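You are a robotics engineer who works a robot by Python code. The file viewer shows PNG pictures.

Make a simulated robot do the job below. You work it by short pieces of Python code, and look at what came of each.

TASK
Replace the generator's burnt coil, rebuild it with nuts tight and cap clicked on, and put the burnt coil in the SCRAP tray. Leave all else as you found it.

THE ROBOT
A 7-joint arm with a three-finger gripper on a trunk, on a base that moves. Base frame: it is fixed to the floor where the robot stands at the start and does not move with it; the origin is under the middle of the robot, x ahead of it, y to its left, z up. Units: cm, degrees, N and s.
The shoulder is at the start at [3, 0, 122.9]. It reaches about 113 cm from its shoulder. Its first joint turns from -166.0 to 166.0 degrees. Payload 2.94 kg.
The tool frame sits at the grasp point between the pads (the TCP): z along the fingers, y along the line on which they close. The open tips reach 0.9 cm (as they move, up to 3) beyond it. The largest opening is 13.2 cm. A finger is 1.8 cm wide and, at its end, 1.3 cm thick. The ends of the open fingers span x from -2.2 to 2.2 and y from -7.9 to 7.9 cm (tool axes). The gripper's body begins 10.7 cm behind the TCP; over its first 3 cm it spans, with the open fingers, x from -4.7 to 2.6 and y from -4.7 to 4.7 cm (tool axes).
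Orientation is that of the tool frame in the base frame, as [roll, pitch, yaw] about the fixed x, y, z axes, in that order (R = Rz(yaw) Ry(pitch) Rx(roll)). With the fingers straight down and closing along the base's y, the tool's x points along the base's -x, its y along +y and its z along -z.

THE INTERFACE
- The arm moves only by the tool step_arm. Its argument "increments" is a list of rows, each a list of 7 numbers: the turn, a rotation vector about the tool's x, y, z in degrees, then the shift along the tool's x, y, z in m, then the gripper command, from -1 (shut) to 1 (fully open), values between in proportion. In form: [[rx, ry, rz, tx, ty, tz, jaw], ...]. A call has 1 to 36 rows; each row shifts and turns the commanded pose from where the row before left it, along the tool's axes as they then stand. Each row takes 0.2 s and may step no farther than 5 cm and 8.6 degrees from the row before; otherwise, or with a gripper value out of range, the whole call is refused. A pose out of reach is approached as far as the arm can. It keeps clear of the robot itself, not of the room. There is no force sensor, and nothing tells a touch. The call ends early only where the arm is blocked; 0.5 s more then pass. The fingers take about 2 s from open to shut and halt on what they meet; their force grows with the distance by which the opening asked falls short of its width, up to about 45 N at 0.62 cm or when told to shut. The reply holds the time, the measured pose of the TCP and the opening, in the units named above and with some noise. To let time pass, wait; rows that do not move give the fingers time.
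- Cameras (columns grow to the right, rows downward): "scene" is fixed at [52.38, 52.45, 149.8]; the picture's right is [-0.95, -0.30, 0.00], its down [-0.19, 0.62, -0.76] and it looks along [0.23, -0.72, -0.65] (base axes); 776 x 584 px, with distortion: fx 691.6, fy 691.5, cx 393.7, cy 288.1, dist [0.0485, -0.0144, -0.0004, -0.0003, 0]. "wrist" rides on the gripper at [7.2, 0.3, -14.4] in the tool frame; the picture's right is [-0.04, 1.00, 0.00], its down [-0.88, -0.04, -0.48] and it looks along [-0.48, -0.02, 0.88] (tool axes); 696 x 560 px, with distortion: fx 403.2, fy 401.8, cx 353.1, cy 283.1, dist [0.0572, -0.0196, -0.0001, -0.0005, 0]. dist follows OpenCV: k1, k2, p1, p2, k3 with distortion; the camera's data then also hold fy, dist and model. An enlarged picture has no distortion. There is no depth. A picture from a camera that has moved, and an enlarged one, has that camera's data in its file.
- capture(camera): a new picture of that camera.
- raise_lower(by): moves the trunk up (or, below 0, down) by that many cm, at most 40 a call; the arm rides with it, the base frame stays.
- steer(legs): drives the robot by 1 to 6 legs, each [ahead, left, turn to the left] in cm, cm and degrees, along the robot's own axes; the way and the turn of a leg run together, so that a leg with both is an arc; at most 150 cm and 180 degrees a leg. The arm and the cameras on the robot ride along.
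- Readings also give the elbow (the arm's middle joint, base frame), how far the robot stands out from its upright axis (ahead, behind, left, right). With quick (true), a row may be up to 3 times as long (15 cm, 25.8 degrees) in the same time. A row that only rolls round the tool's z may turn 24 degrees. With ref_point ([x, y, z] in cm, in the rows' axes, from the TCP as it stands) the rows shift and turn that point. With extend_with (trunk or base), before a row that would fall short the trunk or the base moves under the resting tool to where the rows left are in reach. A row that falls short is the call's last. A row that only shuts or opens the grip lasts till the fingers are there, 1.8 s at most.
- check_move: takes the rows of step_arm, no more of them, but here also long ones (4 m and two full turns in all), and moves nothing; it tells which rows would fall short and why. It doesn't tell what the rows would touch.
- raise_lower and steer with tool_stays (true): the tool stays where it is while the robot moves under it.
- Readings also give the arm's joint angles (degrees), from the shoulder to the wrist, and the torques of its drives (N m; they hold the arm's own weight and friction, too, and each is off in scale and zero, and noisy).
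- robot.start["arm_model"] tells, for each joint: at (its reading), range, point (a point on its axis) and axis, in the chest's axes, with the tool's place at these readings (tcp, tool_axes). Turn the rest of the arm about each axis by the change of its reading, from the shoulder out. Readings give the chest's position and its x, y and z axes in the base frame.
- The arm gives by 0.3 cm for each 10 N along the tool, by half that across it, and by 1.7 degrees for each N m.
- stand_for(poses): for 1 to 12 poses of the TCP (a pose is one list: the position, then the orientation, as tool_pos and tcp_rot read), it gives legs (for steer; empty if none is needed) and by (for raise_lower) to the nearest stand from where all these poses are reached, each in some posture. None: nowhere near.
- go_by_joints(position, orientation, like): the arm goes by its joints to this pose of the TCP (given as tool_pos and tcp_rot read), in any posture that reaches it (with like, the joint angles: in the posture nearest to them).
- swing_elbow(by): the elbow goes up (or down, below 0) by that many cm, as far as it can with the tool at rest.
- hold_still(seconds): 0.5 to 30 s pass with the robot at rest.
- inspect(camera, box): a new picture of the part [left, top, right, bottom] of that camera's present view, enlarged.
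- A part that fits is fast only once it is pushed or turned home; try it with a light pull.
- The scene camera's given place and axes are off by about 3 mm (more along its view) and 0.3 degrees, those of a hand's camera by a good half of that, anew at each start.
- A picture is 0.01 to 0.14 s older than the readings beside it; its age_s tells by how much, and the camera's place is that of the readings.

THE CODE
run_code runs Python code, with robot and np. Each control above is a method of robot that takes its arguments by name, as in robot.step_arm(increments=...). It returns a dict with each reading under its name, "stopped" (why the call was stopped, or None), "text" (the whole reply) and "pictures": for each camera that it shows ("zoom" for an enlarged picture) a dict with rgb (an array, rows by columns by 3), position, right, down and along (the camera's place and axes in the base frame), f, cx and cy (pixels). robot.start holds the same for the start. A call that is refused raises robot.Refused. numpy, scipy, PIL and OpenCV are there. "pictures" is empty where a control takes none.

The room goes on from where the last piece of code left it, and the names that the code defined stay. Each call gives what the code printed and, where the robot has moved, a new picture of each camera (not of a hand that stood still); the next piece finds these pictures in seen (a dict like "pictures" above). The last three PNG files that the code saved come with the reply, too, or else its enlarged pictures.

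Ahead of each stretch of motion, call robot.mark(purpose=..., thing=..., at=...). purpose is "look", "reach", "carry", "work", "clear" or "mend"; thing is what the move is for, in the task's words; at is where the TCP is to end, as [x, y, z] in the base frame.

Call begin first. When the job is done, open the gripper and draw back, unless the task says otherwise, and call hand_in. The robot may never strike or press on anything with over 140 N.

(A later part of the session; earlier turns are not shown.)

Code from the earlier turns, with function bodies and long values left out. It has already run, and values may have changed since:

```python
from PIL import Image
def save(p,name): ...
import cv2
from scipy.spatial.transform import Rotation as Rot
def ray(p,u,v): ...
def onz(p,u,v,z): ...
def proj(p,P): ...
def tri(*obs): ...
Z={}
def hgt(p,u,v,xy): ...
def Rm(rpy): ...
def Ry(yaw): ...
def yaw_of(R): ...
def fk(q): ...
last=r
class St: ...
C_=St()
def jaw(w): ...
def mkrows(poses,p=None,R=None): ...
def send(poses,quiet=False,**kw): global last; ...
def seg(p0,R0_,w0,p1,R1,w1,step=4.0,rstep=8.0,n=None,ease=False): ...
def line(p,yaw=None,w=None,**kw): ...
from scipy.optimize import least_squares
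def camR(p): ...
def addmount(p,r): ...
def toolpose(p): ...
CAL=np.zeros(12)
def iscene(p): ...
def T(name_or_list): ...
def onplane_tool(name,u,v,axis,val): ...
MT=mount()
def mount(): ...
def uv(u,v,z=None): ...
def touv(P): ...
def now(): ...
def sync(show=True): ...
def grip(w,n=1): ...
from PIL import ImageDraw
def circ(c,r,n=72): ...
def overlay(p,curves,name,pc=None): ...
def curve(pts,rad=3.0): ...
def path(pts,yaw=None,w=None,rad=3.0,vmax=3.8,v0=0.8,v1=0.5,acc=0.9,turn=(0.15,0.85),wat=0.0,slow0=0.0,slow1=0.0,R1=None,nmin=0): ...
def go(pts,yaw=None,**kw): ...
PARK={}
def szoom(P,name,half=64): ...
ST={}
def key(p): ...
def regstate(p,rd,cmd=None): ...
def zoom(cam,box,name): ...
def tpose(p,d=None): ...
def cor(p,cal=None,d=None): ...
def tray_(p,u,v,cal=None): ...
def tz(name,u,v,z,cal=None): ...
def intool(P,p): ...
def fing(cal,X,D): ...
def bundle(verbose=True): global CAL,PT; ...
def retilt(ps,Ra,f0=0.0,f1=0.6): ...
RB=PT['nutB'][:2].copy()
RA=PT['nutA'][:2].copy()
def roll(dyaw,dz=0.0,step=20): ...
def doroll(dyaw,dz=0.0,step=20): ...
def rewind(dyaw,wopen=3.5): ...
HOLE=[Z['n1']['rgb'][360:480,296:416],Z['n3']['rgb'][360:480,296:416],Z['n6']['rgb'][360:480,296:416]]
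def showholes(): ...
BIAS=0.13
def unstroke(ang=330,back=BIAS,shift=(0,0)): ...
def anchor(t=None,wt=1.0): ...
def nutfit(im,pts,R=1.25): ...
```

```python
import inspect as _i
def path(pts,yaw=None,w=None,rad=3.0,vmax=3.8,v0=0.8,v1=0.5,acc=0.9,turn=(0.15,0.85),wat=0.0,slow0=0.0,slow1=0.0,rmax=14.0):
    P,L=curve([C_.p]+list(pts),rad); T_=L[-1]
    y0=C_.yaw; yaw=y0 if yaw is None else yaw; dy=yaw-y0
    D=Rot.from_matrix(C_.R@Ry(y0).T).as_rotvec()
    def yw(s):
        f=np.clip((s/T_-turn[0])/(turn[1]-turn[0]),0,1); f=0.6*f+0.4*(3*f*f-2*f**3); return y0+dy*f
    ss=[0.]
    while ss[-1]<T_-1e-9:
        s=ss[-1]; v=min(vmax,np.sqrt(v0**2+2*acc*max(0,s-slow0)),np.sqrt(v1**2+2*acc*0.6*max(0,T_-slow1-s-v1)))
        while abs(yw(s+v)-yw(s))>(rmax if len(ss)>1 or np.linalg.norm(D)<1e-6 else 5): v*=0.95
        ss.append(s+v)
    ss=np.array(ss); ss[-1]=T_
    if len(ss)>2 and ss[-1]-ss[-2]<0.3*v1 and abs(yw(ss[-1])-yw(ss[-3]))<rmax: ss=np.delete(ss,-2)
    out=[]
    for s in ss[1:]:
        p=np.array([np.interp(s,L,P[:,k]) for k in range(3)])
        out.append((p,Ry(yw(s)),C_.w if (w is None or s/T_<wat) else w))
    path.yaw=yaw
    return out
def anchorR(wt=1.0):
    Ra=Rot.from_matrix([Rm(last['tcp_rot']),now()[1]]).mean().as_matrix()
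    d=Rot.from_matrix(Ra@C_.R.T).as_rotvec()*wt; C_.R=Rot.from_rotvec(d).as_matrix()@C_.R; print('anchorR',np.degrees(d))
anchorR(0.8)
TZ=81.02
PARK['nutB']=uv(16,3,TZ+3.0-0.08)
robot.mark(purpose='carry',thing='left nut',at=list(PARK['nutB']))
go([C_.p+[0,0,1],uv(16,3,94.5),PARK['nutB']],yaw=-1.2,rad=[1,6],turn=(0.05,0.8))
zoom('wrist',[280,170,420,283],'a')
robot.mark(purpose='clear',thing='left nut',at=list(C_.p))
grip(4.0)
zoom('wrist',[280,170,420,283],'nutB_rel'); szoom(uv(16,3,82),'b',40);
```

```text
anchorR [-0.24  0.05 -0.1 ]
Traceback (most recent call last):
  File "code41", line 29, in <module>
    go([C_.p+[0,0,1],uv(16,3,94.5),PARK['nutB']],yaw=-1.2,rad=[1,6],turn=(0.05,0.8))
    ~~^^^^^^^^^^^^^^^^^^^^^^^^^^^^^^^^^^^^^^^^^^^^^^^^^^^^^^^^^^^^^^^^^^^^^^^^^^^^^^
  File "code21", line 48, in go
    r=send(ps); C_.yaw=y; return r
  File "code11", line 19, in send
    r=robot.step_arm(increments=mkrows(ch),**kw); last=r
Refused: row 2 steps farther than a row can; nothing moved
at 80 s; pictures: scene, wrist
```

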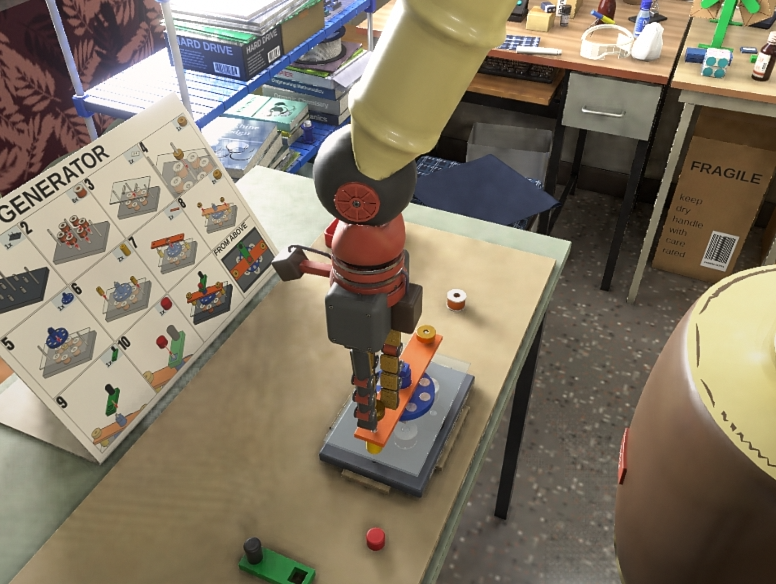

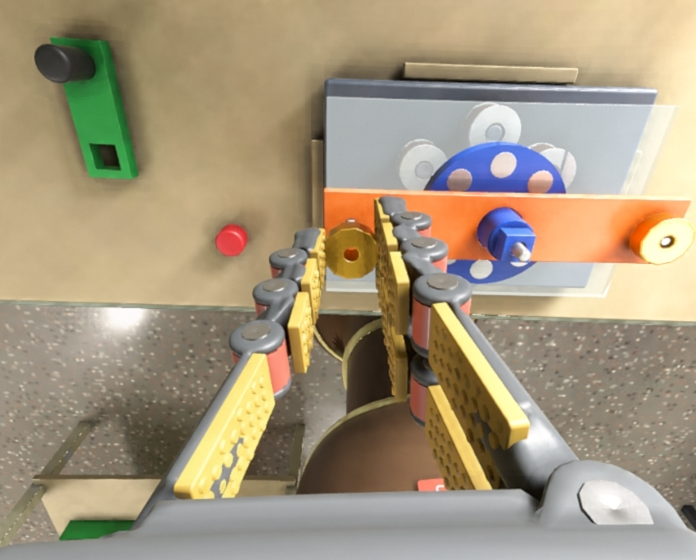

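```python
path.__defaults__=path.__defaults__[:-1]+(8.4,)
go([C_.p+[0,0,1],uv(16,3,94.5),PARK['nutB']],yaw=28.8,rad=[1,6],turn=(0.02,0.85))
zoom('wrist',[280,170,420,283],'a')
robot.mark(purpose='clear',thing='left nut',at=list(C_.p))
grip(4.0)
zoom('wrist',[280,170,420,283],'nutB_rel'); szoom(uv(16,3,82),'b',40);
```

```text
t 84.7 pos [72.79, 15.01, 84.13] err [ 0.07 -0.02  0.19] rerr [ 0.28 -0.3   0.1 ] yaw 28.9 w 2.32 
   q [-17.4, 23.0, 43.9, 92.4, 0.7, 20.0, -12.2] tq [-0.25, -27.2, -17.88, -5.01, 0.32, 0.19, -0.14] trunk -29.3 
t 85.6 pos [72.7, 14.98, 83.99] err [-0.02 -0.05  0.05] rerr [ 0.1  -0.18  0.  ] yaw 28.8 w 3.98 
   q [-17.5, 23.2, 43.9, 92.2, 0.3, 20.1, -11.8] tq [0.05, -28.93, -19.26, -5.46, 0.38, -0.02, -0.1] trunk -29.3
at 86 s; pictures: scene, wrist, a.png, nutB_rel.png, b.png
```

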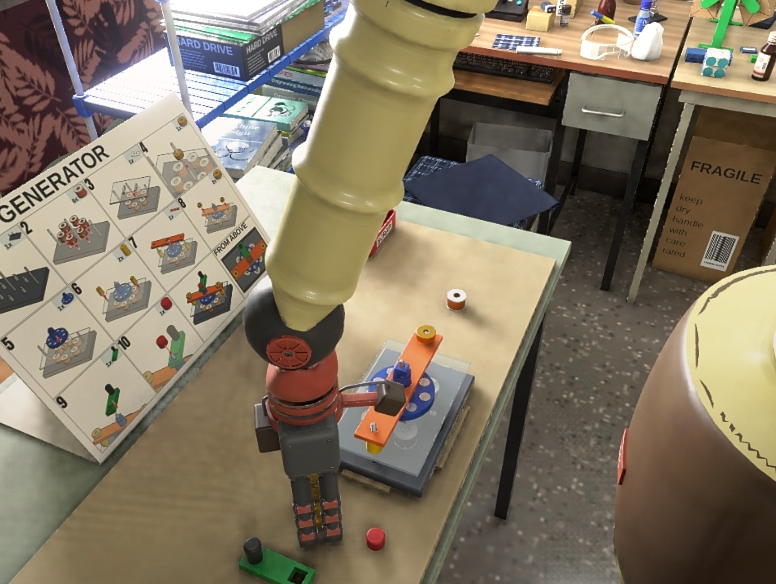

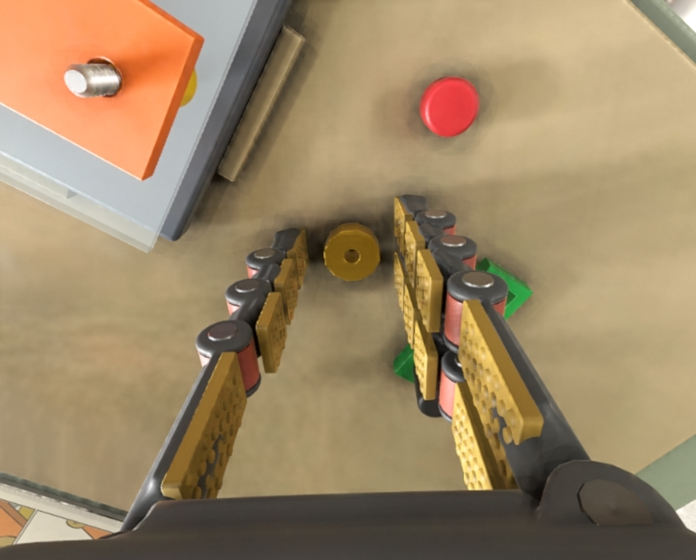

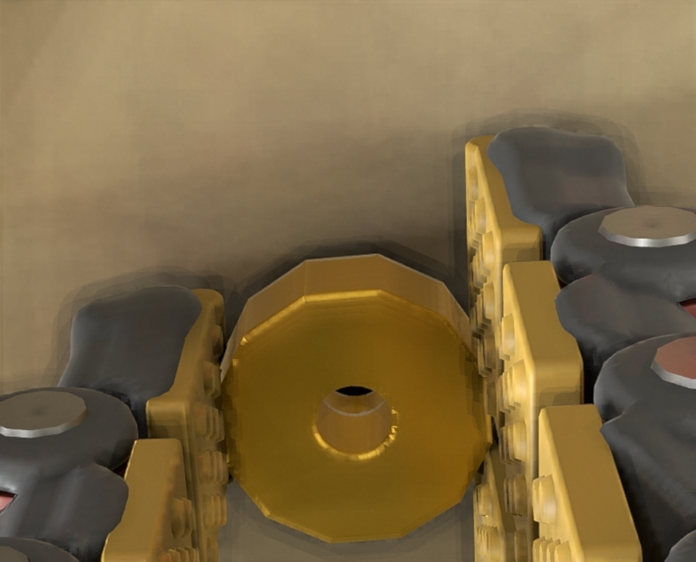

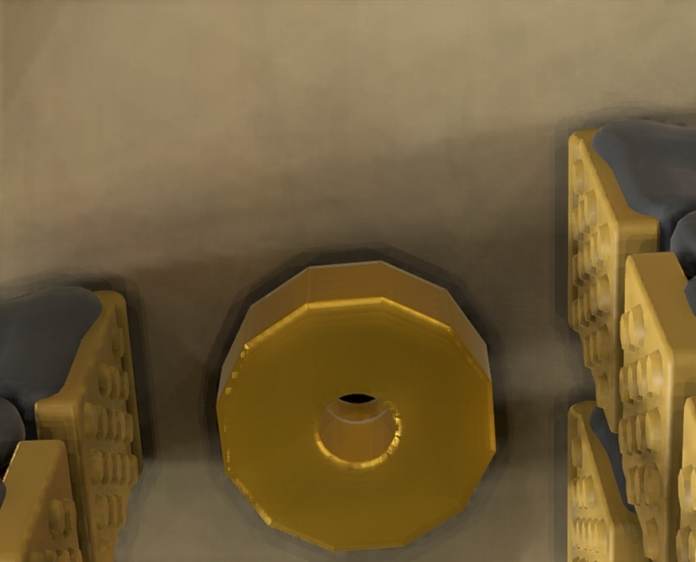

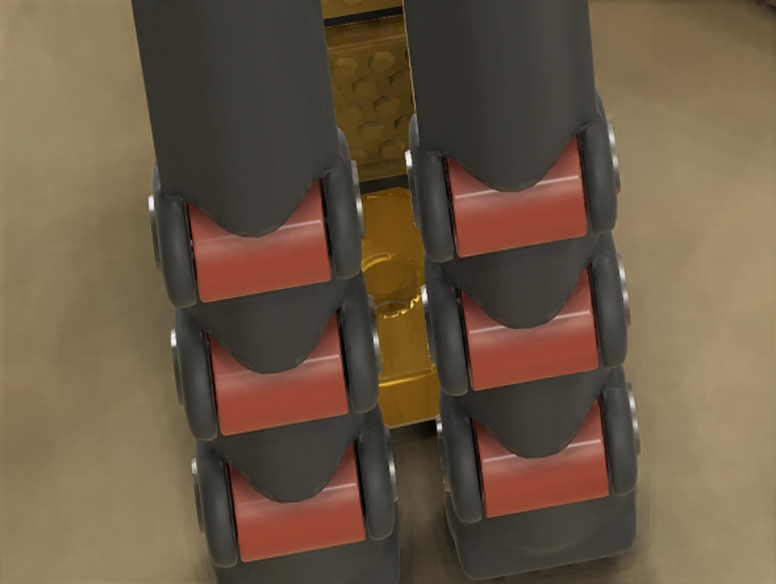

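```python
zoom('wrist',[40,25,160,121],'rodB_near'); PARKY={'nutB':28.8}
robot.mark(purpose='reach',thing='right nut',at=[*RA,91.1])
go([uv(16,3,96),[*RA,96.3],[*RA,93.4]],yaw=-171.2,rad=[6,2.5],turn=(0.08,0.97))
zoom('wrist',[280,160,420,273],'w6'); zoom('wrist',[20,150,260,343],'w6l'); szoom([*RA,89.5],'s6',50);
```

```text
t 92.3 pos [67.43, -8.27, 93.29] err [ 0.3   0.04 -0.11] rerr [0.2  0.03 0.4 ] yaw -170.8 w 3.98 
   q [11.2, 6.8, 42.8, 106.7, 0.6, 23.5, 158.9] tq [-1.0, -22.11, -18.16, -6.5, 0.23, -0.06, -0.06] trunk -29.3
at 92 s; pictures: scene, wrist, w6.png, w6l.png, s6.png
```

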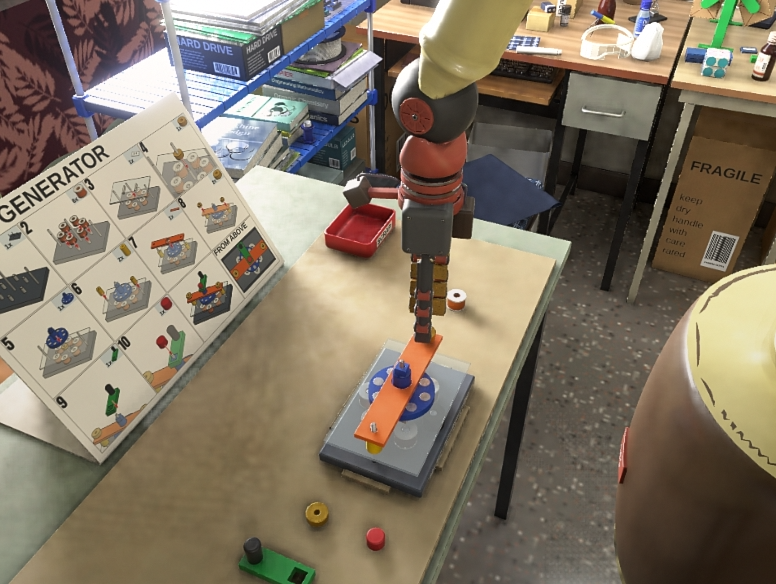

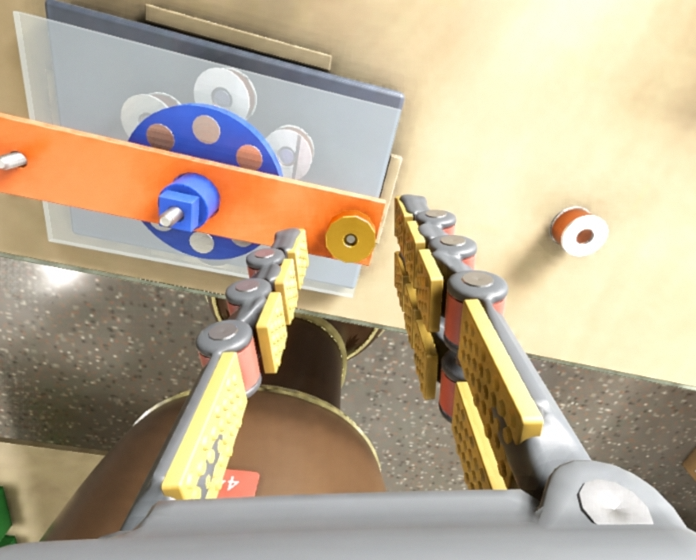

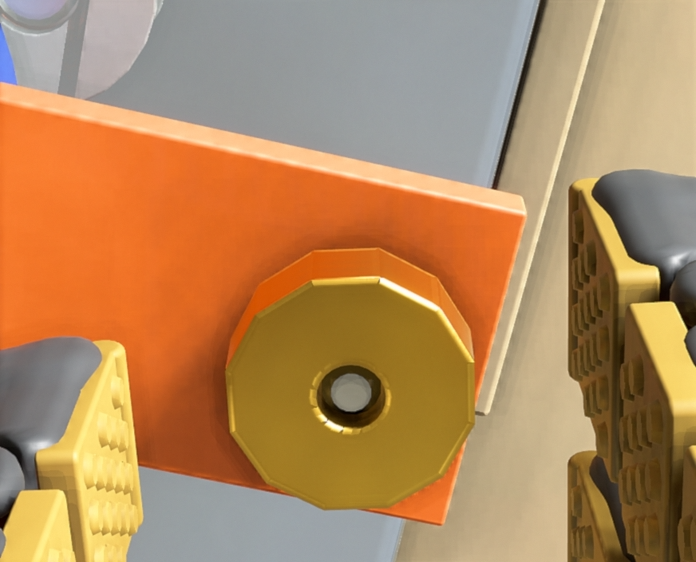

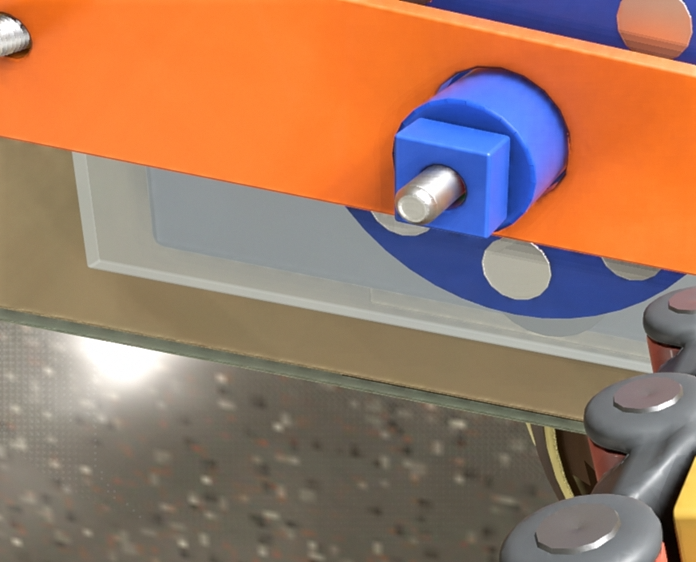

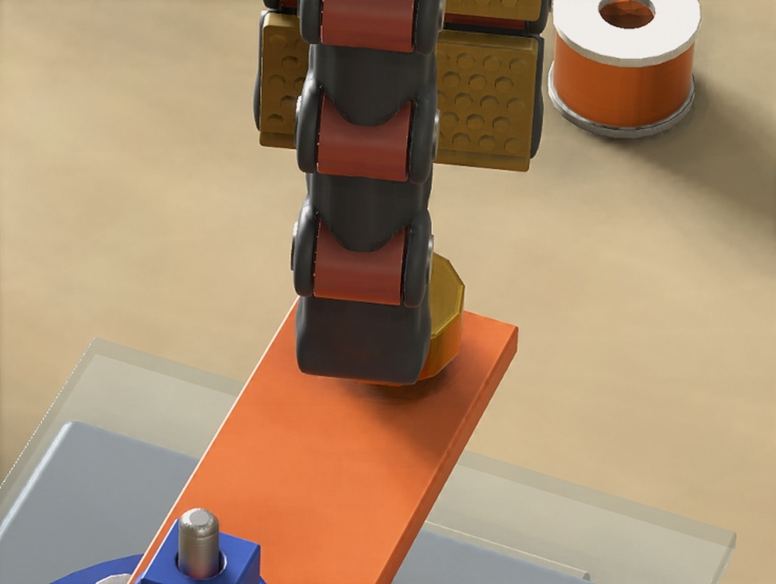

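```python
def locate(obs,sp=0.15,sr=0.1,setc=True):
    p0=Z[obs[0][0]]; k=key(p0)
    t,R=toolpose(p0); ST[k]=dict(t=(t+np.array(last['tool_pos']))/2,R=Rot.from_matrix([R,Rm(last['tcp_rot'])]).mean().as_matrix(),d=np.zeros(6))
    def f(d):
        out=[d[:3]/sp,d[3:]/sr]
        for im,u,v,P in obs:
            P=PT[P] if isinstance(P,str) else np.array(P); q=cor(Z[im],None,d); s=np.hypot(1.2,0.015*q['f']/np.linalg.norm(P-q['position']))
            out.append((proj(q,P)-[u,v])/s)
        return np.concatenate(out)
    s=least_squares(f,np.zeros(6)); ST[k]['d']=s.x; t,R=tpose(p0)
    print('located',t,'uv',touv(t),'yaw %.2f'%yaw_of(R),'tilt',np.degrees(R[:2,2]),'| vs readings',s.x[:3],'vs cmd',t-C_.p,'res',s.fun[6:].round(1),'sd',np.sqrt(np.diag(np.linalg.inv(s.jac.T@s.jac)))[:3])
    if setc: C_.p=t.copy(); C_.R=R.copy()
    return t,R
locate([('w6',350,396,'nutA'),('w6l',412,209,'axtip'),('w6',526,216,'br4'),('w6',444,524,'br1')],setc=False)
print('nut in tool',intool(PT['nutA'],Z['w6']),nutfit('w6',[(313,280),(380,277),(439,307),(474,364),(474,424),(443,476),(388,507),(323,509),(264,481),(229,428),(226,368),(256,314)]))
print('spare',onz(cor(Z['w6']) if 0 else cor(dict(seen['wrist'])),585,236,83.03),PT['spare'])
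```

```text
located [67.28 -8.29 93.13] uv [-7.78  0.16 93.13] yaw -170.96 tilt [-0.02  0.22] | vs readings [-0.14 -0.11 -0.13] vs cmd [ 0.16  0.01 -0.27] res [ 1.   1.   1.3 -1.6  1.3 -2.1 -3.5  2.7] sd [0.02 0.01 0.04]
nut in tool [-0.16  0.    3.66] [-0.2  -0.01  3.79]
spare [ 66.44 -23.48  83.03] [ 66.44 -23.5   83.03]
at 92 s; pictures: none, as the robot has not moved
```

```python
t,R=tpose(Z['w6']); C_.R=R.copy(); C_.p=np.r_[RA,PT['nutA'][2]]-R@[-0.18,0,3.72]
print(C_.p)
send(line([*RA,PT['nutA'][2]+1.68],yaw=-171.2,n=3,ease=True)); C_.yaw=-171.2
zoom('wrist',[280,170,420,283],'no')
print(nutfit('no',[(313,287),(386,285)]) if 0 else '')
```

```text
[67.3  -8.29 93.19]
t 93.4 pos [67.1, -8.32, 91.18] err [-0.03 -0.01  0.03] rerr [ 0.2   0.03 -0.  ] yaw -171.2 w 3.98 
   q [11.3, 9.2, 44.0, 105.9, 0.6, 20.8, 159.2] tq [0.12, -23.72, -18.27, -5.71, 0.34, -0.12, -0.11] trunk -29.3
at 93 s; pictures: scene, wrist, no.png
```

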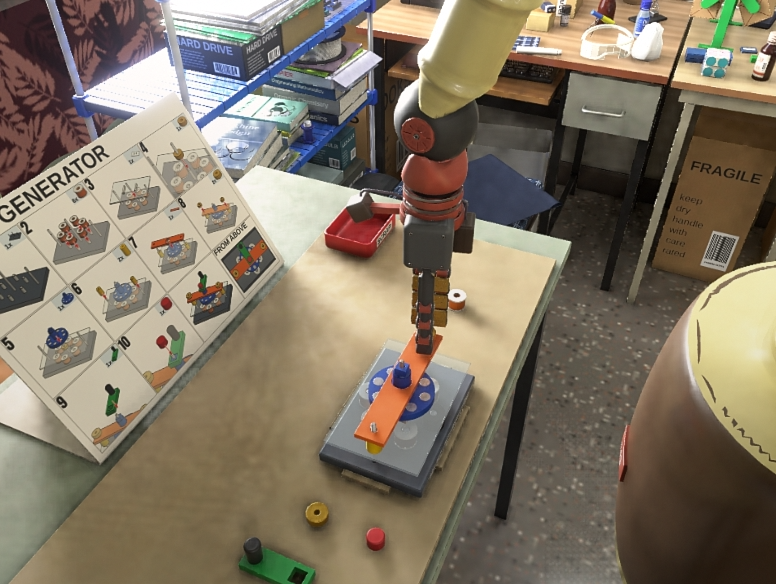

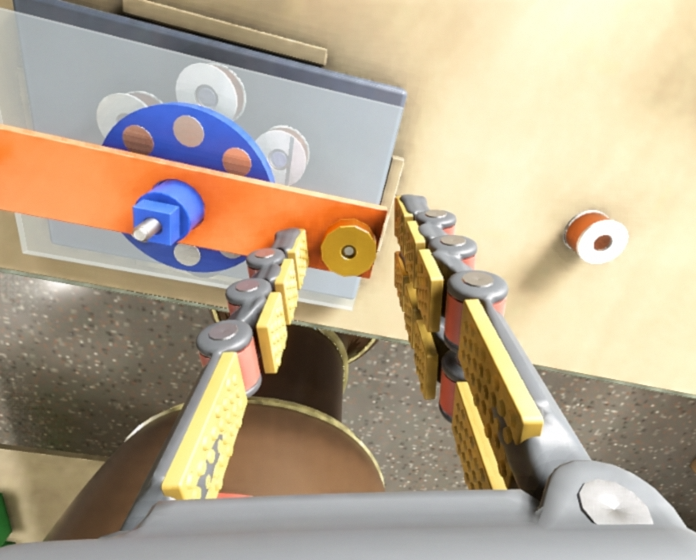

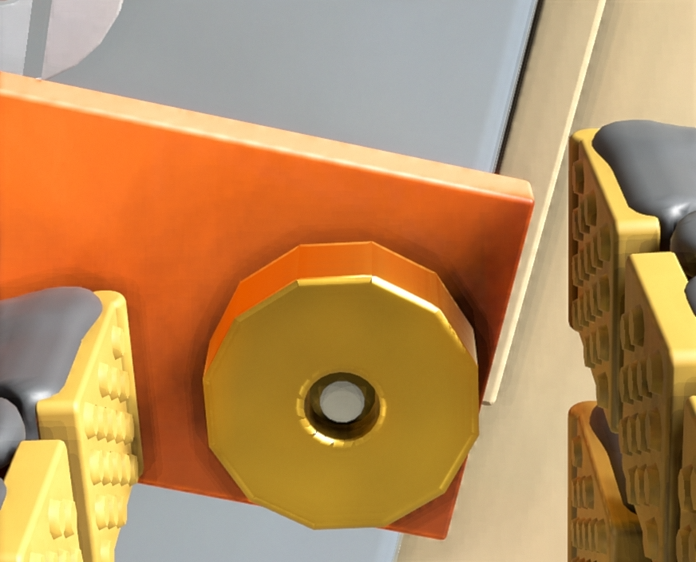

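```python
d=tz('no',342,405,1.66)-[0,0.03,1.66]; print(d)
p1=C_.p+C_.R@(d*0.85)
send([(p1,C_.R,3.2),(p1,C_.R,3.2)],quiet=True); C_.p=np.r_[RA,C_.p[2]]
zoom('wrist',[280,170,420,283],'no')
grip(1.5)
p=zoom('wrist',[280,170,420,283],'n1'); HOLE=[p['rgb'][360:480,296:416]]
robot.mark(purpose='work',thing='right nut',at=list(C_.p))
doroll(30,0.01,10); doroll(300,0.085,23.6)
p=zoom('wrist',[280,170,420,283],'n'); HOLE.append(p['rgb'][360:480,296:416])
```

```text
[ 0.13 -0.1  -0.  ]
t 95.5 pos [67.15, -8.33, 91.3] err [ 0.02 -0.02  0.15] rerr [-0.27 -0.24 -0.1 ] yaw -171.3 w 2.33 
   q [10.9, 9.1, 44.1, 106.0, -0.4, 20.4, 160.7] tq [0.02, -24.17, -19.83, -7.64, 0.5, -0.73, -0.12] trunk -29.3 
t 96.6 pos [67.13, -8.35, 91.3] err [ 0.   -0.04  0.14] rerr [-0.11 -0.34  0.2 ] yaw -141.0 w 2.33 
   q [11.0, 9.0, 44.1, 106.1, -0.1, 20.4, 130.0] tq [-0.18, -24.47, -19.02, -6.21, 0.11, -0.43, -0.06] trunk -29.3 
t 99.6 pos [67.19, -8.15, 91.36] err [0.06 0.16 0.12] rerr [ 0.11 -0.26 -0.1 ] yaw 158.7 w 2.33 
   q [11.1, 9.0, 44.0, 106.0, 0.3, 20.6, -170.2] tq [0.11, -23.84, -18.81, -6.37, 0.4, 0.03, -0.09] trunk -29.3
at 100 s; pictures: scene, wrist, no.png, n1.png, n.png
```

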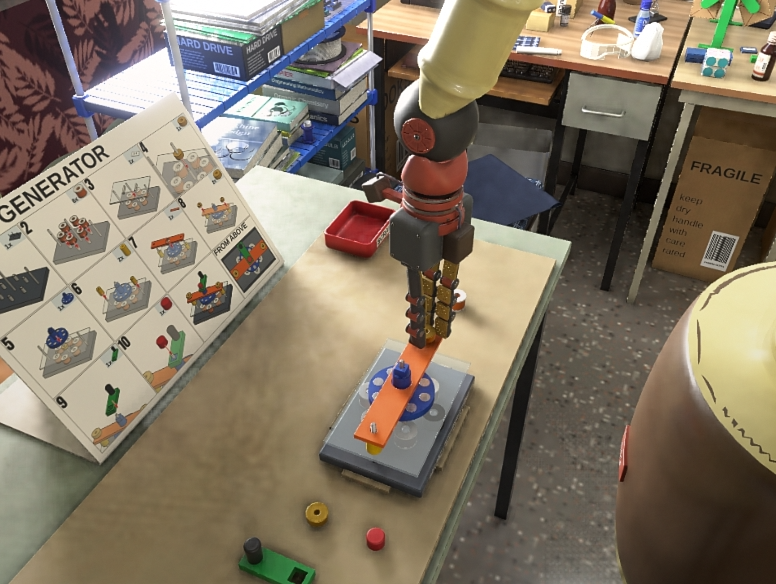

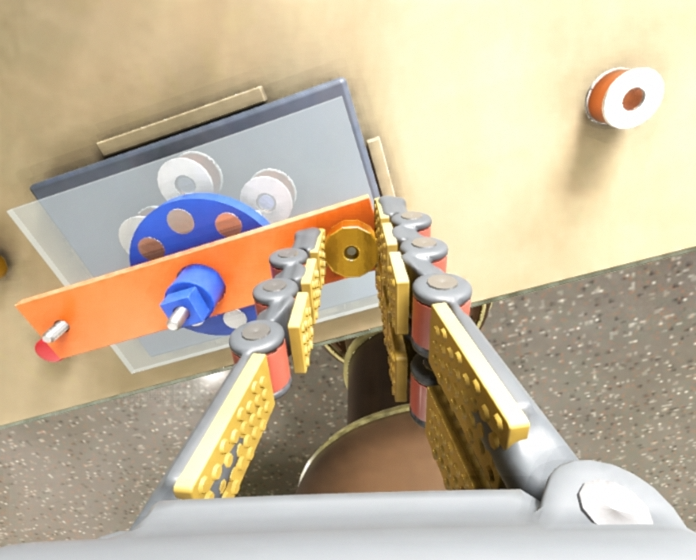

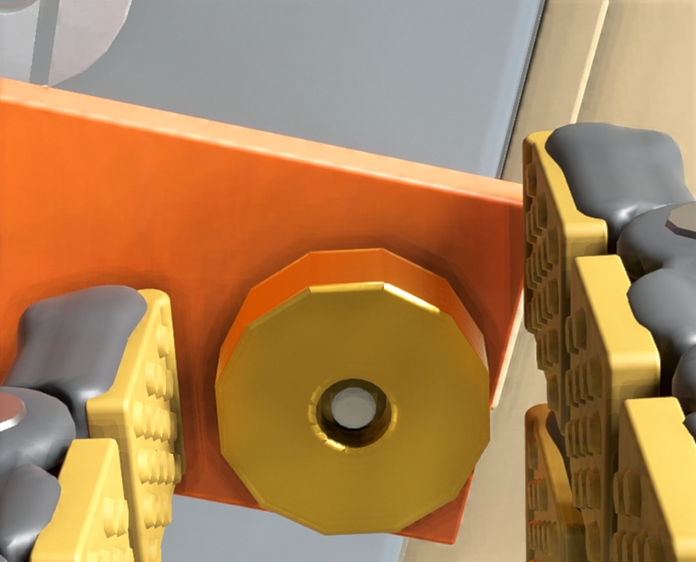

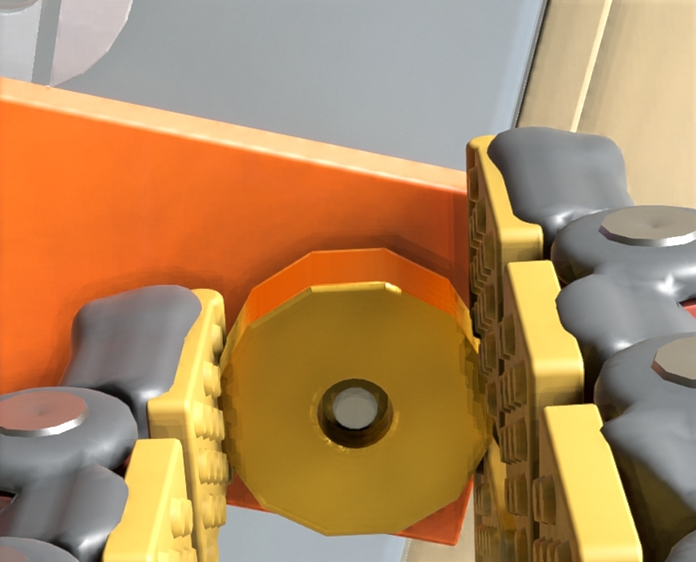

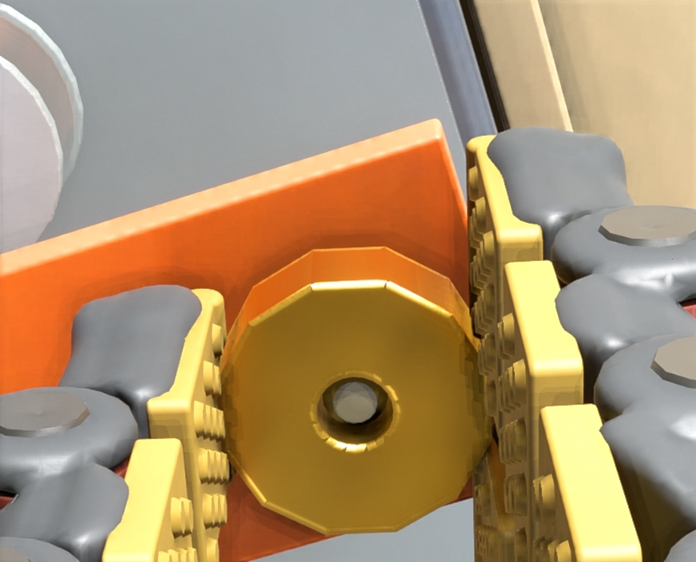

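```python
def grad(im):
    g=cv2.GaussianBlur(np.log(im.astype(np.float32)+20),(0,0),1.2); m=np.sqrt((cv2.Sobel(g,cv2.CV_32F,1,0)**2+cv2.Sobel(g,cv2.CV_32F,0,1)**2).sum(2)); return np.minimum(m,0.5)
def tproj(p,P):
    c=CAL[6:]; q=dict(p); q['position']=MT[0]+MT[1]@c[:3]; q['right'],q['down'],q['along']=(MT[1]@Rot.from_rotvec(np.radians(c[3:])).as_matrix()).T; return proj(q,P)
from scipy.ndimage import map_coordinates
from scipy.optimize import minimize
def nutpts(x,y,z,a):
    k=np.radians(a+15+30*np.arange(13)); V=np.c_[1.25*np.cos(k),1.25*np.sin(k)]
    E=np.concatenate([V[i]+(V[i+1]-V[i])*np.linspace(0.05,0.95,8)[:,None] for i in range(12)])
    top=np.c_[E+[x,y],np.full(len(E),z+0.05)]; b=E[E[:,0]>0.5]; bot=np.c_[b+[x,y],np.full(len(b),z+0.9)]
    return np.r_[top,bot]
def findnut(name,z=1.66,show=None,free_z=False):
    p=Z[name]; G=cv2.GaussianBlur(grad(p['rgb']),(0,0),1.0)
    def sc(v):
        q=tproj(p,nutpts(v[0],v[1],z+(v[3] if free_z else 0),v[2]*20)); return -map_coordinates(G,[q[:,1],q[:,0]],order=1).mean()
    best=min((sc([x,y,a/20,0]),x,y,a/20) for x in np.arange(-.3,.31,.03) for y in np.arange(-.3,.31,.03) for a in (-12,-8,-4,0,4,8,12))
    x0=np.r_[best[1:],0]; s=minimize(sc,x0,method='Nelder-Mead',options=dict(initial_simplex=np.r_[[x0],x0+0.03*np.eye(4)],xatol=1e-3,fatol=1e-5))
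    v=s.x; out=np.array([v[0],v[1],z+(v[3] if free_z else 0),v[2]*20])
    if show:
        im=Image.fromarray(p['rgb']).copy(); d=ImageDraw.Draw(im)
        for u,w in tproj(p,nutpts(*out)): d.ellipse([u-1,w-1,u+1,w+1],fill=(0,0,255))
        im.save(show)
    return out,-s.fun
for n in ('n0','no','nutB_rel'): print(n,findnut(n),findnut(n,free_z=True,show='a.png'))
```

```text
n0 (array([0.02, 0.01, 1.66, 0.24]), np.float64(0.4936959147453308)) (array([0.06, 0.01, 1.56, 0.34]), np.float64(0.4972058832645416))
no (array([0.03, 0.03, 1.66, 0.3 ]), np.float64(0.4931151270866394)) (array([0.03, 0.03, 1.67, 0.23]), np.float64(0.49327343702316284))
nutB_rel (array([-0.11,  0.05,  1.66, -3.2 ]), np.float64(0.4904693067073822)) (array([-0.04,  0.05,  1.5 , -2.49]), np.float64(0.49840766191482544))
at 100 s; pictures: a.png
```

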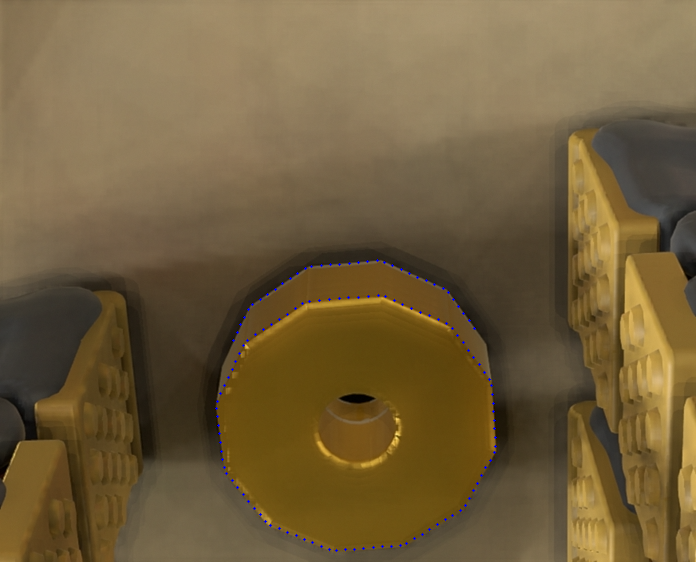

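```python
def regrip(ang,ztop,dz0=0.0,wclose=1.5):
    """open, wind the wrist by ang, centre on the nut (top at world height ztop), close"""
    send([(C_.p+[0,0,dz0],C_.R,3.5)]*2,quiet=True)
    y=C_.yaw+ang; send(roll(ang,0,23.6),quiet=True); C_.yaw=y
    p=zoom('wrist',[280,170,420,283],'no')
    zr=(last['tool_pos'][2]+toolpose(p)[0][2])/2-ztop-0.05
    zf=findnut('no',free_z=True)[0][2]; z=(zr+zf)/2
    v,s=findnut('no',z=z); d=np.array([v[0],v[1]-0.04,z-1.66])*[0.7,0.7,0.6]
    print('  regrip: nut in tool',v,'zr %.2f zf %.2f'%(zr,zf),'score %.2f'%s)
    if s<0.35 or np.abs(d).max()>0.25: raise RuntimeError('check nut')
    keep=C_.p.copy()
    if np.abs(d).max()>0.035:
        p1=C_.p+C_.R@d; send([(p1,C_.R,2.9),(p1,C_.R,wclose),(p1,C_.R,wclose)],quiet=True)
    else: send([(C_.p.copy(),C_.R,wclose)],quiet=True)
    C_.p=np.r_[keep[:2],ztop+1.68]
    return v
NT=PT['nutA'][2]; turned=330
for i in range(3):
    regrip(-330,NT+turned/3600)
    doroll(330,0.092,23.6); turned+=330
    p=zoom('wrist',[280,170,420,283],'n'); HOLE.append(p['rgb'][360:480,296:416])
showholes()
```

```text
regrip: nut in tool [ 0.01  0.05  1.77 -0.14] zr 1.83 zf 1.71 score 0.49
t 108.9 pos [67.13, -8.14, 91.53] err [0.   0.17 0.2 ] rerr [ 0.06 -0.13 -0.1 ] yaw 158.7 w 2.33 
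   q [11.0, 8.6, 44.3, 105.9, 0.4, 20.7, -170.1] tq [-0.85, -24.47, -18.63, -5.68, 0.3, -0.22, -0.17] trunk -29.3 
  regrip: nut in tool [-0.01  0.05  1.75 -0.11] zr 1.85 zf 1.66 score 0.49
t 118.6 pos [67.29, -8.33, 91.43] err [ 0.16 -0.02  0.01] rerr [ 0.06 -0.13  0.2 ] yaw 159.0 w 2.33 
   q [11.1, 8.5, 44.3, 105.8, 0.3, 21.0, -170.5] tq [-0.76, -23.31, -17.22, -3.91, 0.27, 0.73, -0.15] trunk -29.3 
  regrip: nut in tool [0.02 0.03 1.76 0.23] zr 1.82 zf 1.69 score 0.49
t 127.4 pos [67.15, -8.32, 91.6] err [ 0.02 -0.01  0.09] rerr [-0.02  0.22  0.1 ] yaw 158.9 w 2.32 
   q [11.0, 8.7, 44.1, 105.8, 0.1, 21.3, -169.9] tq [0.42, -23.98, -19.59, -6.25, 0.34, -0.14, -0.06] trunk -29.3
at 127 s; pictures: scene, wrist, no.png, n.png, cmp.png
```

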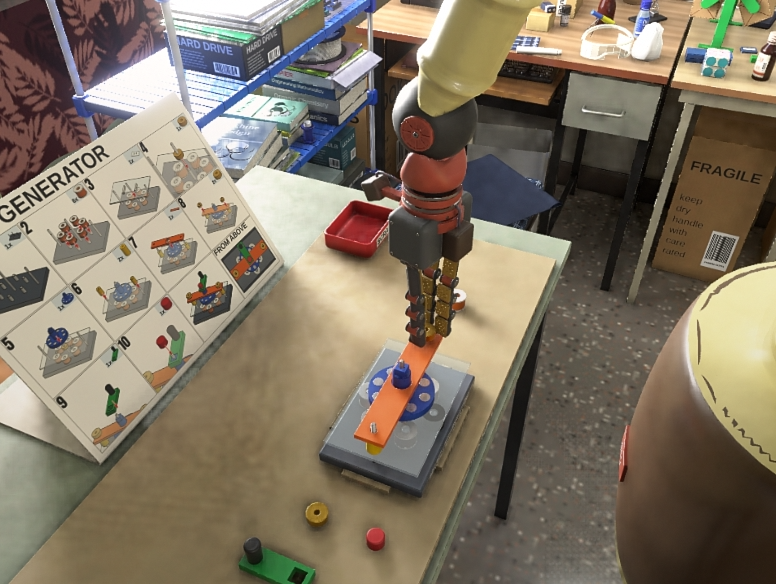

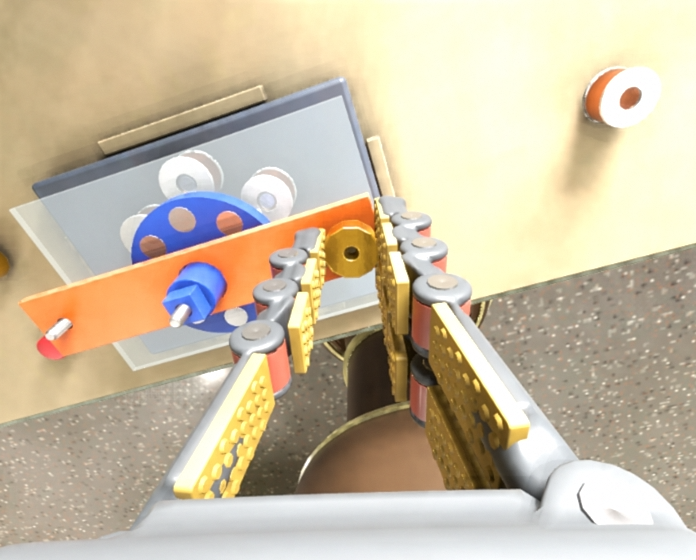

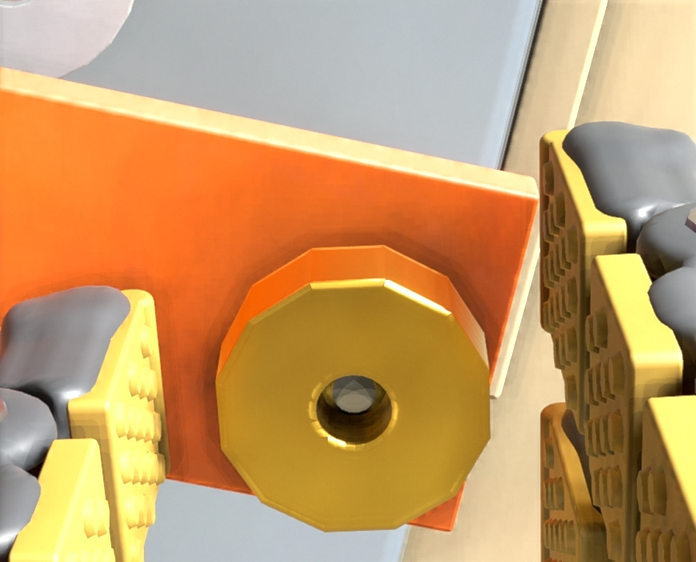

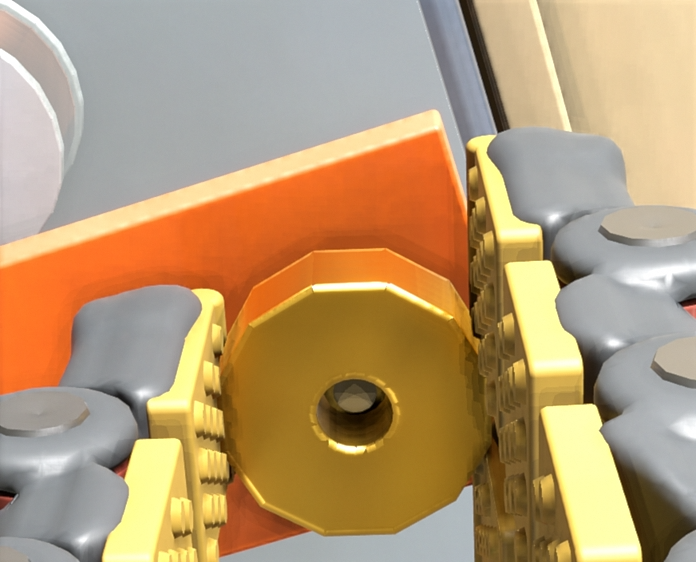

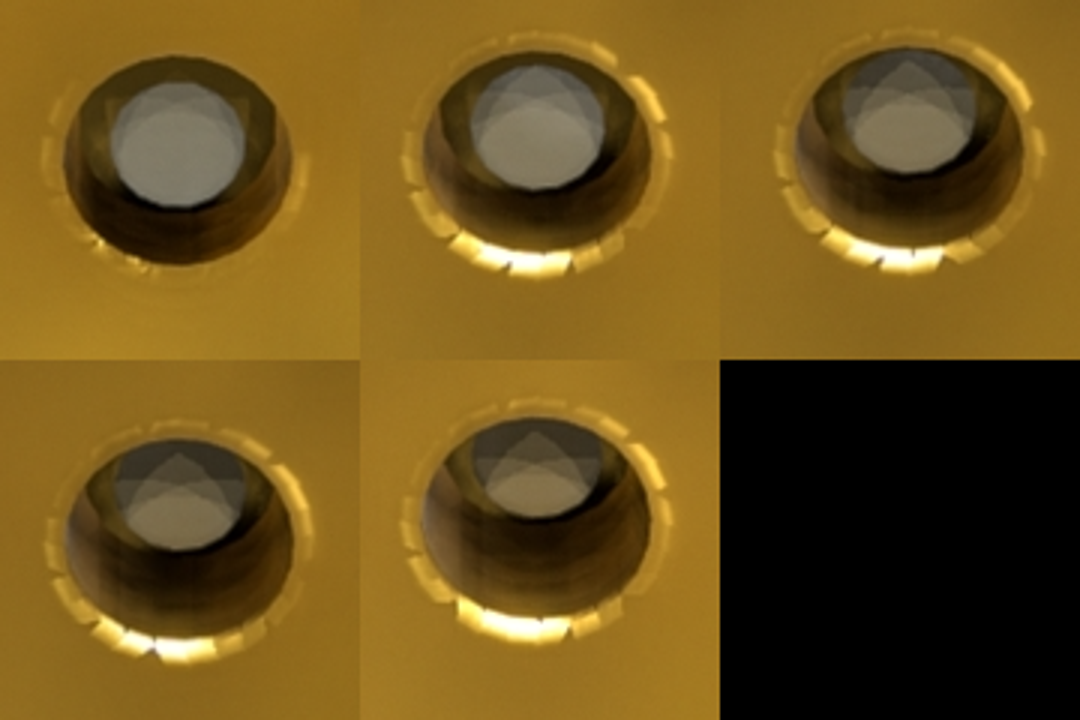

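```python
regrip(-330,NT+turned/3600)
doroll(165,0.046+0.16,23.6); turned+=165
p=zoom('wrist',[280,170,420,283],'n'); HOLE.append(p['rgb'][360:480,296:416]); showholes()
```

```text
regrip: nut in tool [-0.01  0.07  1.68  0.78] zr 1.71 zf 1.65 score 0.49
t 135.0 pos [67.1, -8.29, 91.82] err [-0.03  0.02  0.1 ] rerr [-0.22 -0.18 -0.  ] yaw -6.2 w 2.36 
   q [10.9, 8.1, 44.3, 105.9, -0.5, 21.4, -4.5] tq [-1.72, -23.34, -18.41, -5.98, 0.61, -0.14, -0.03] trunk -29.3
at 135 s; pictures: scene, wrist, no.png, n.png, cmp.png
```

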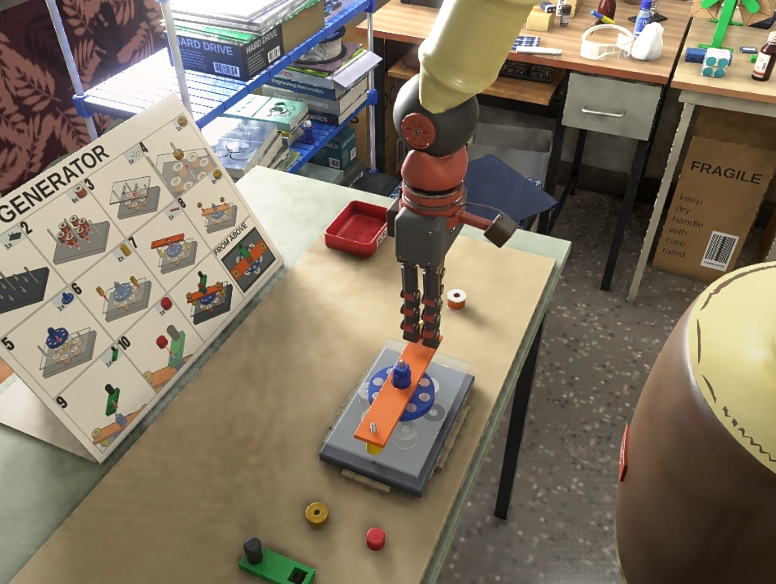

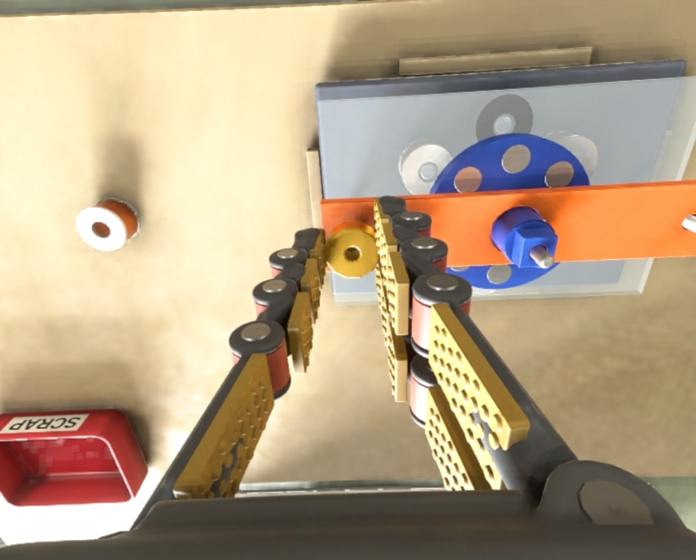

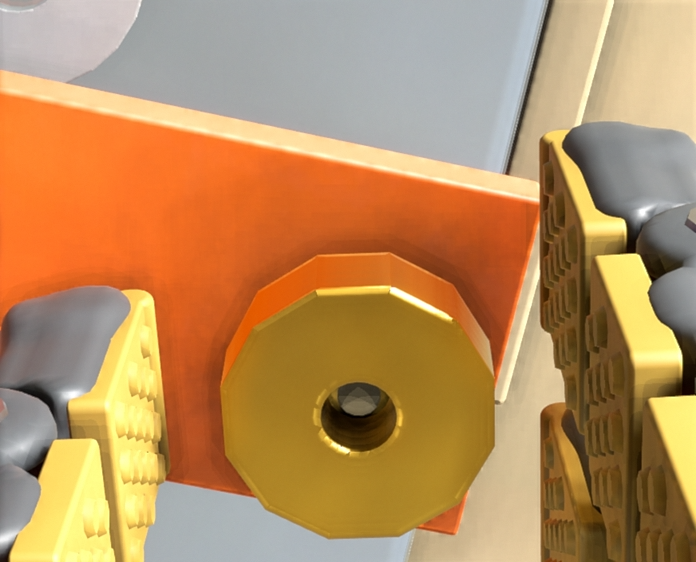

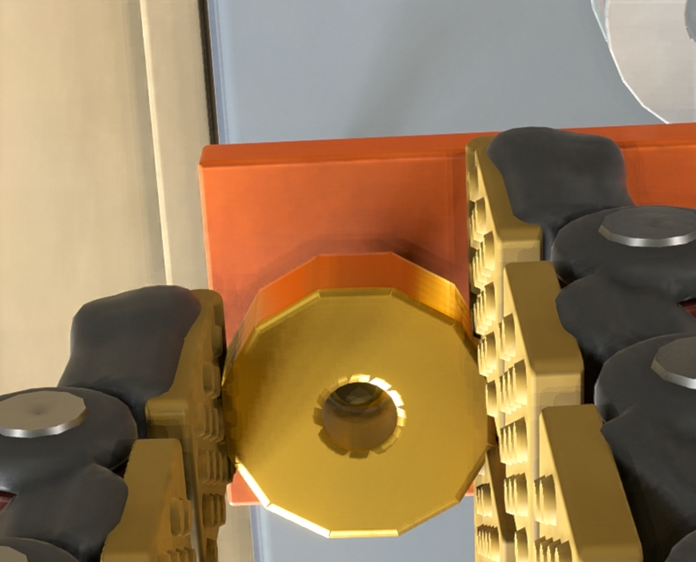

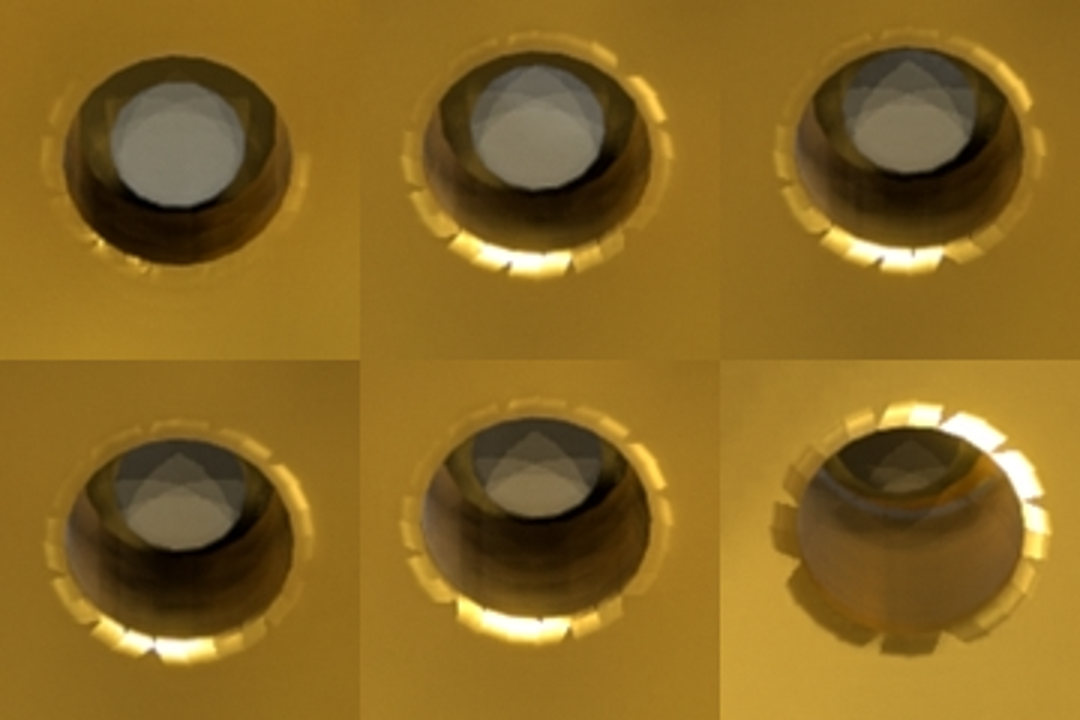

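```python
anchor(C_.p+[0,0,0.08])
PARK['nutA']=uv(-16,-5,84.05); PARKY['nutA']=28.8
robot.mark(purpose='carry',thing='right nut',at=list(PARK['nutA']))
send(line(C_.p+[0,0,1.0],step=0.35),quiet=True)
go([C_.p+[0,0,1.6],uv(-16,-5,94),PARK['nutA']],yaw=28.8,rad=[1.3,6],turn=(0.1,0.75))
zoom('wrist',[280,170,420,283],'a')
robot.mark(purpose='clear',thing='right nut',at=list(C_.p))
grip(4.4)
zoom('wrist',[280,170,420,283],'nutA_rel'); szoom(uv(0,0,88),'sb',70);
print(findnut('a'),findnut('nutA_rel'))
```

```text
anchor [0.   0.   0.08] -> [67.13 -8.31 91.8 ]
t 138.5 pos [61.36, -16.0, 84.15] err [ 0.1 -0.1  0.1] rerr [-0.3  -0.28 -0.  ] yaw 28.8 w 2.36 
   q [23.5, 13.7, 50.7, 104.7, -0.8, 10.3, -51.7] tq [-0.01, -22.25, -16.0, -3.05, 0.25, 0.3, -0.01] trunk -29.3 
t 139.5 pos [61.3, -15.77, 84.05] err [0.04 0.13 0.  ] rerr [ 0.18 -0.13  0.1 ] yaw 28.9 w 4.38 
   q [23.7, 13.9, 50.5, 104.6, 1.2, 10.8, -53.9] tq [-0.04, -23.36, -17.25, -3.55, 0.29, 0.09, -0.05] trunk -29.3 
(array([-0.  ,  0.08,  1.66,  1.16]), np.float64(0.488376259803772)) (array([-0.03,  0.06,  1.66,  1.03]), np.float64(0.49602070450782776))
at 140 s; pictures: scene, wrist, a.png, nutA_rel.png, sb.png
```

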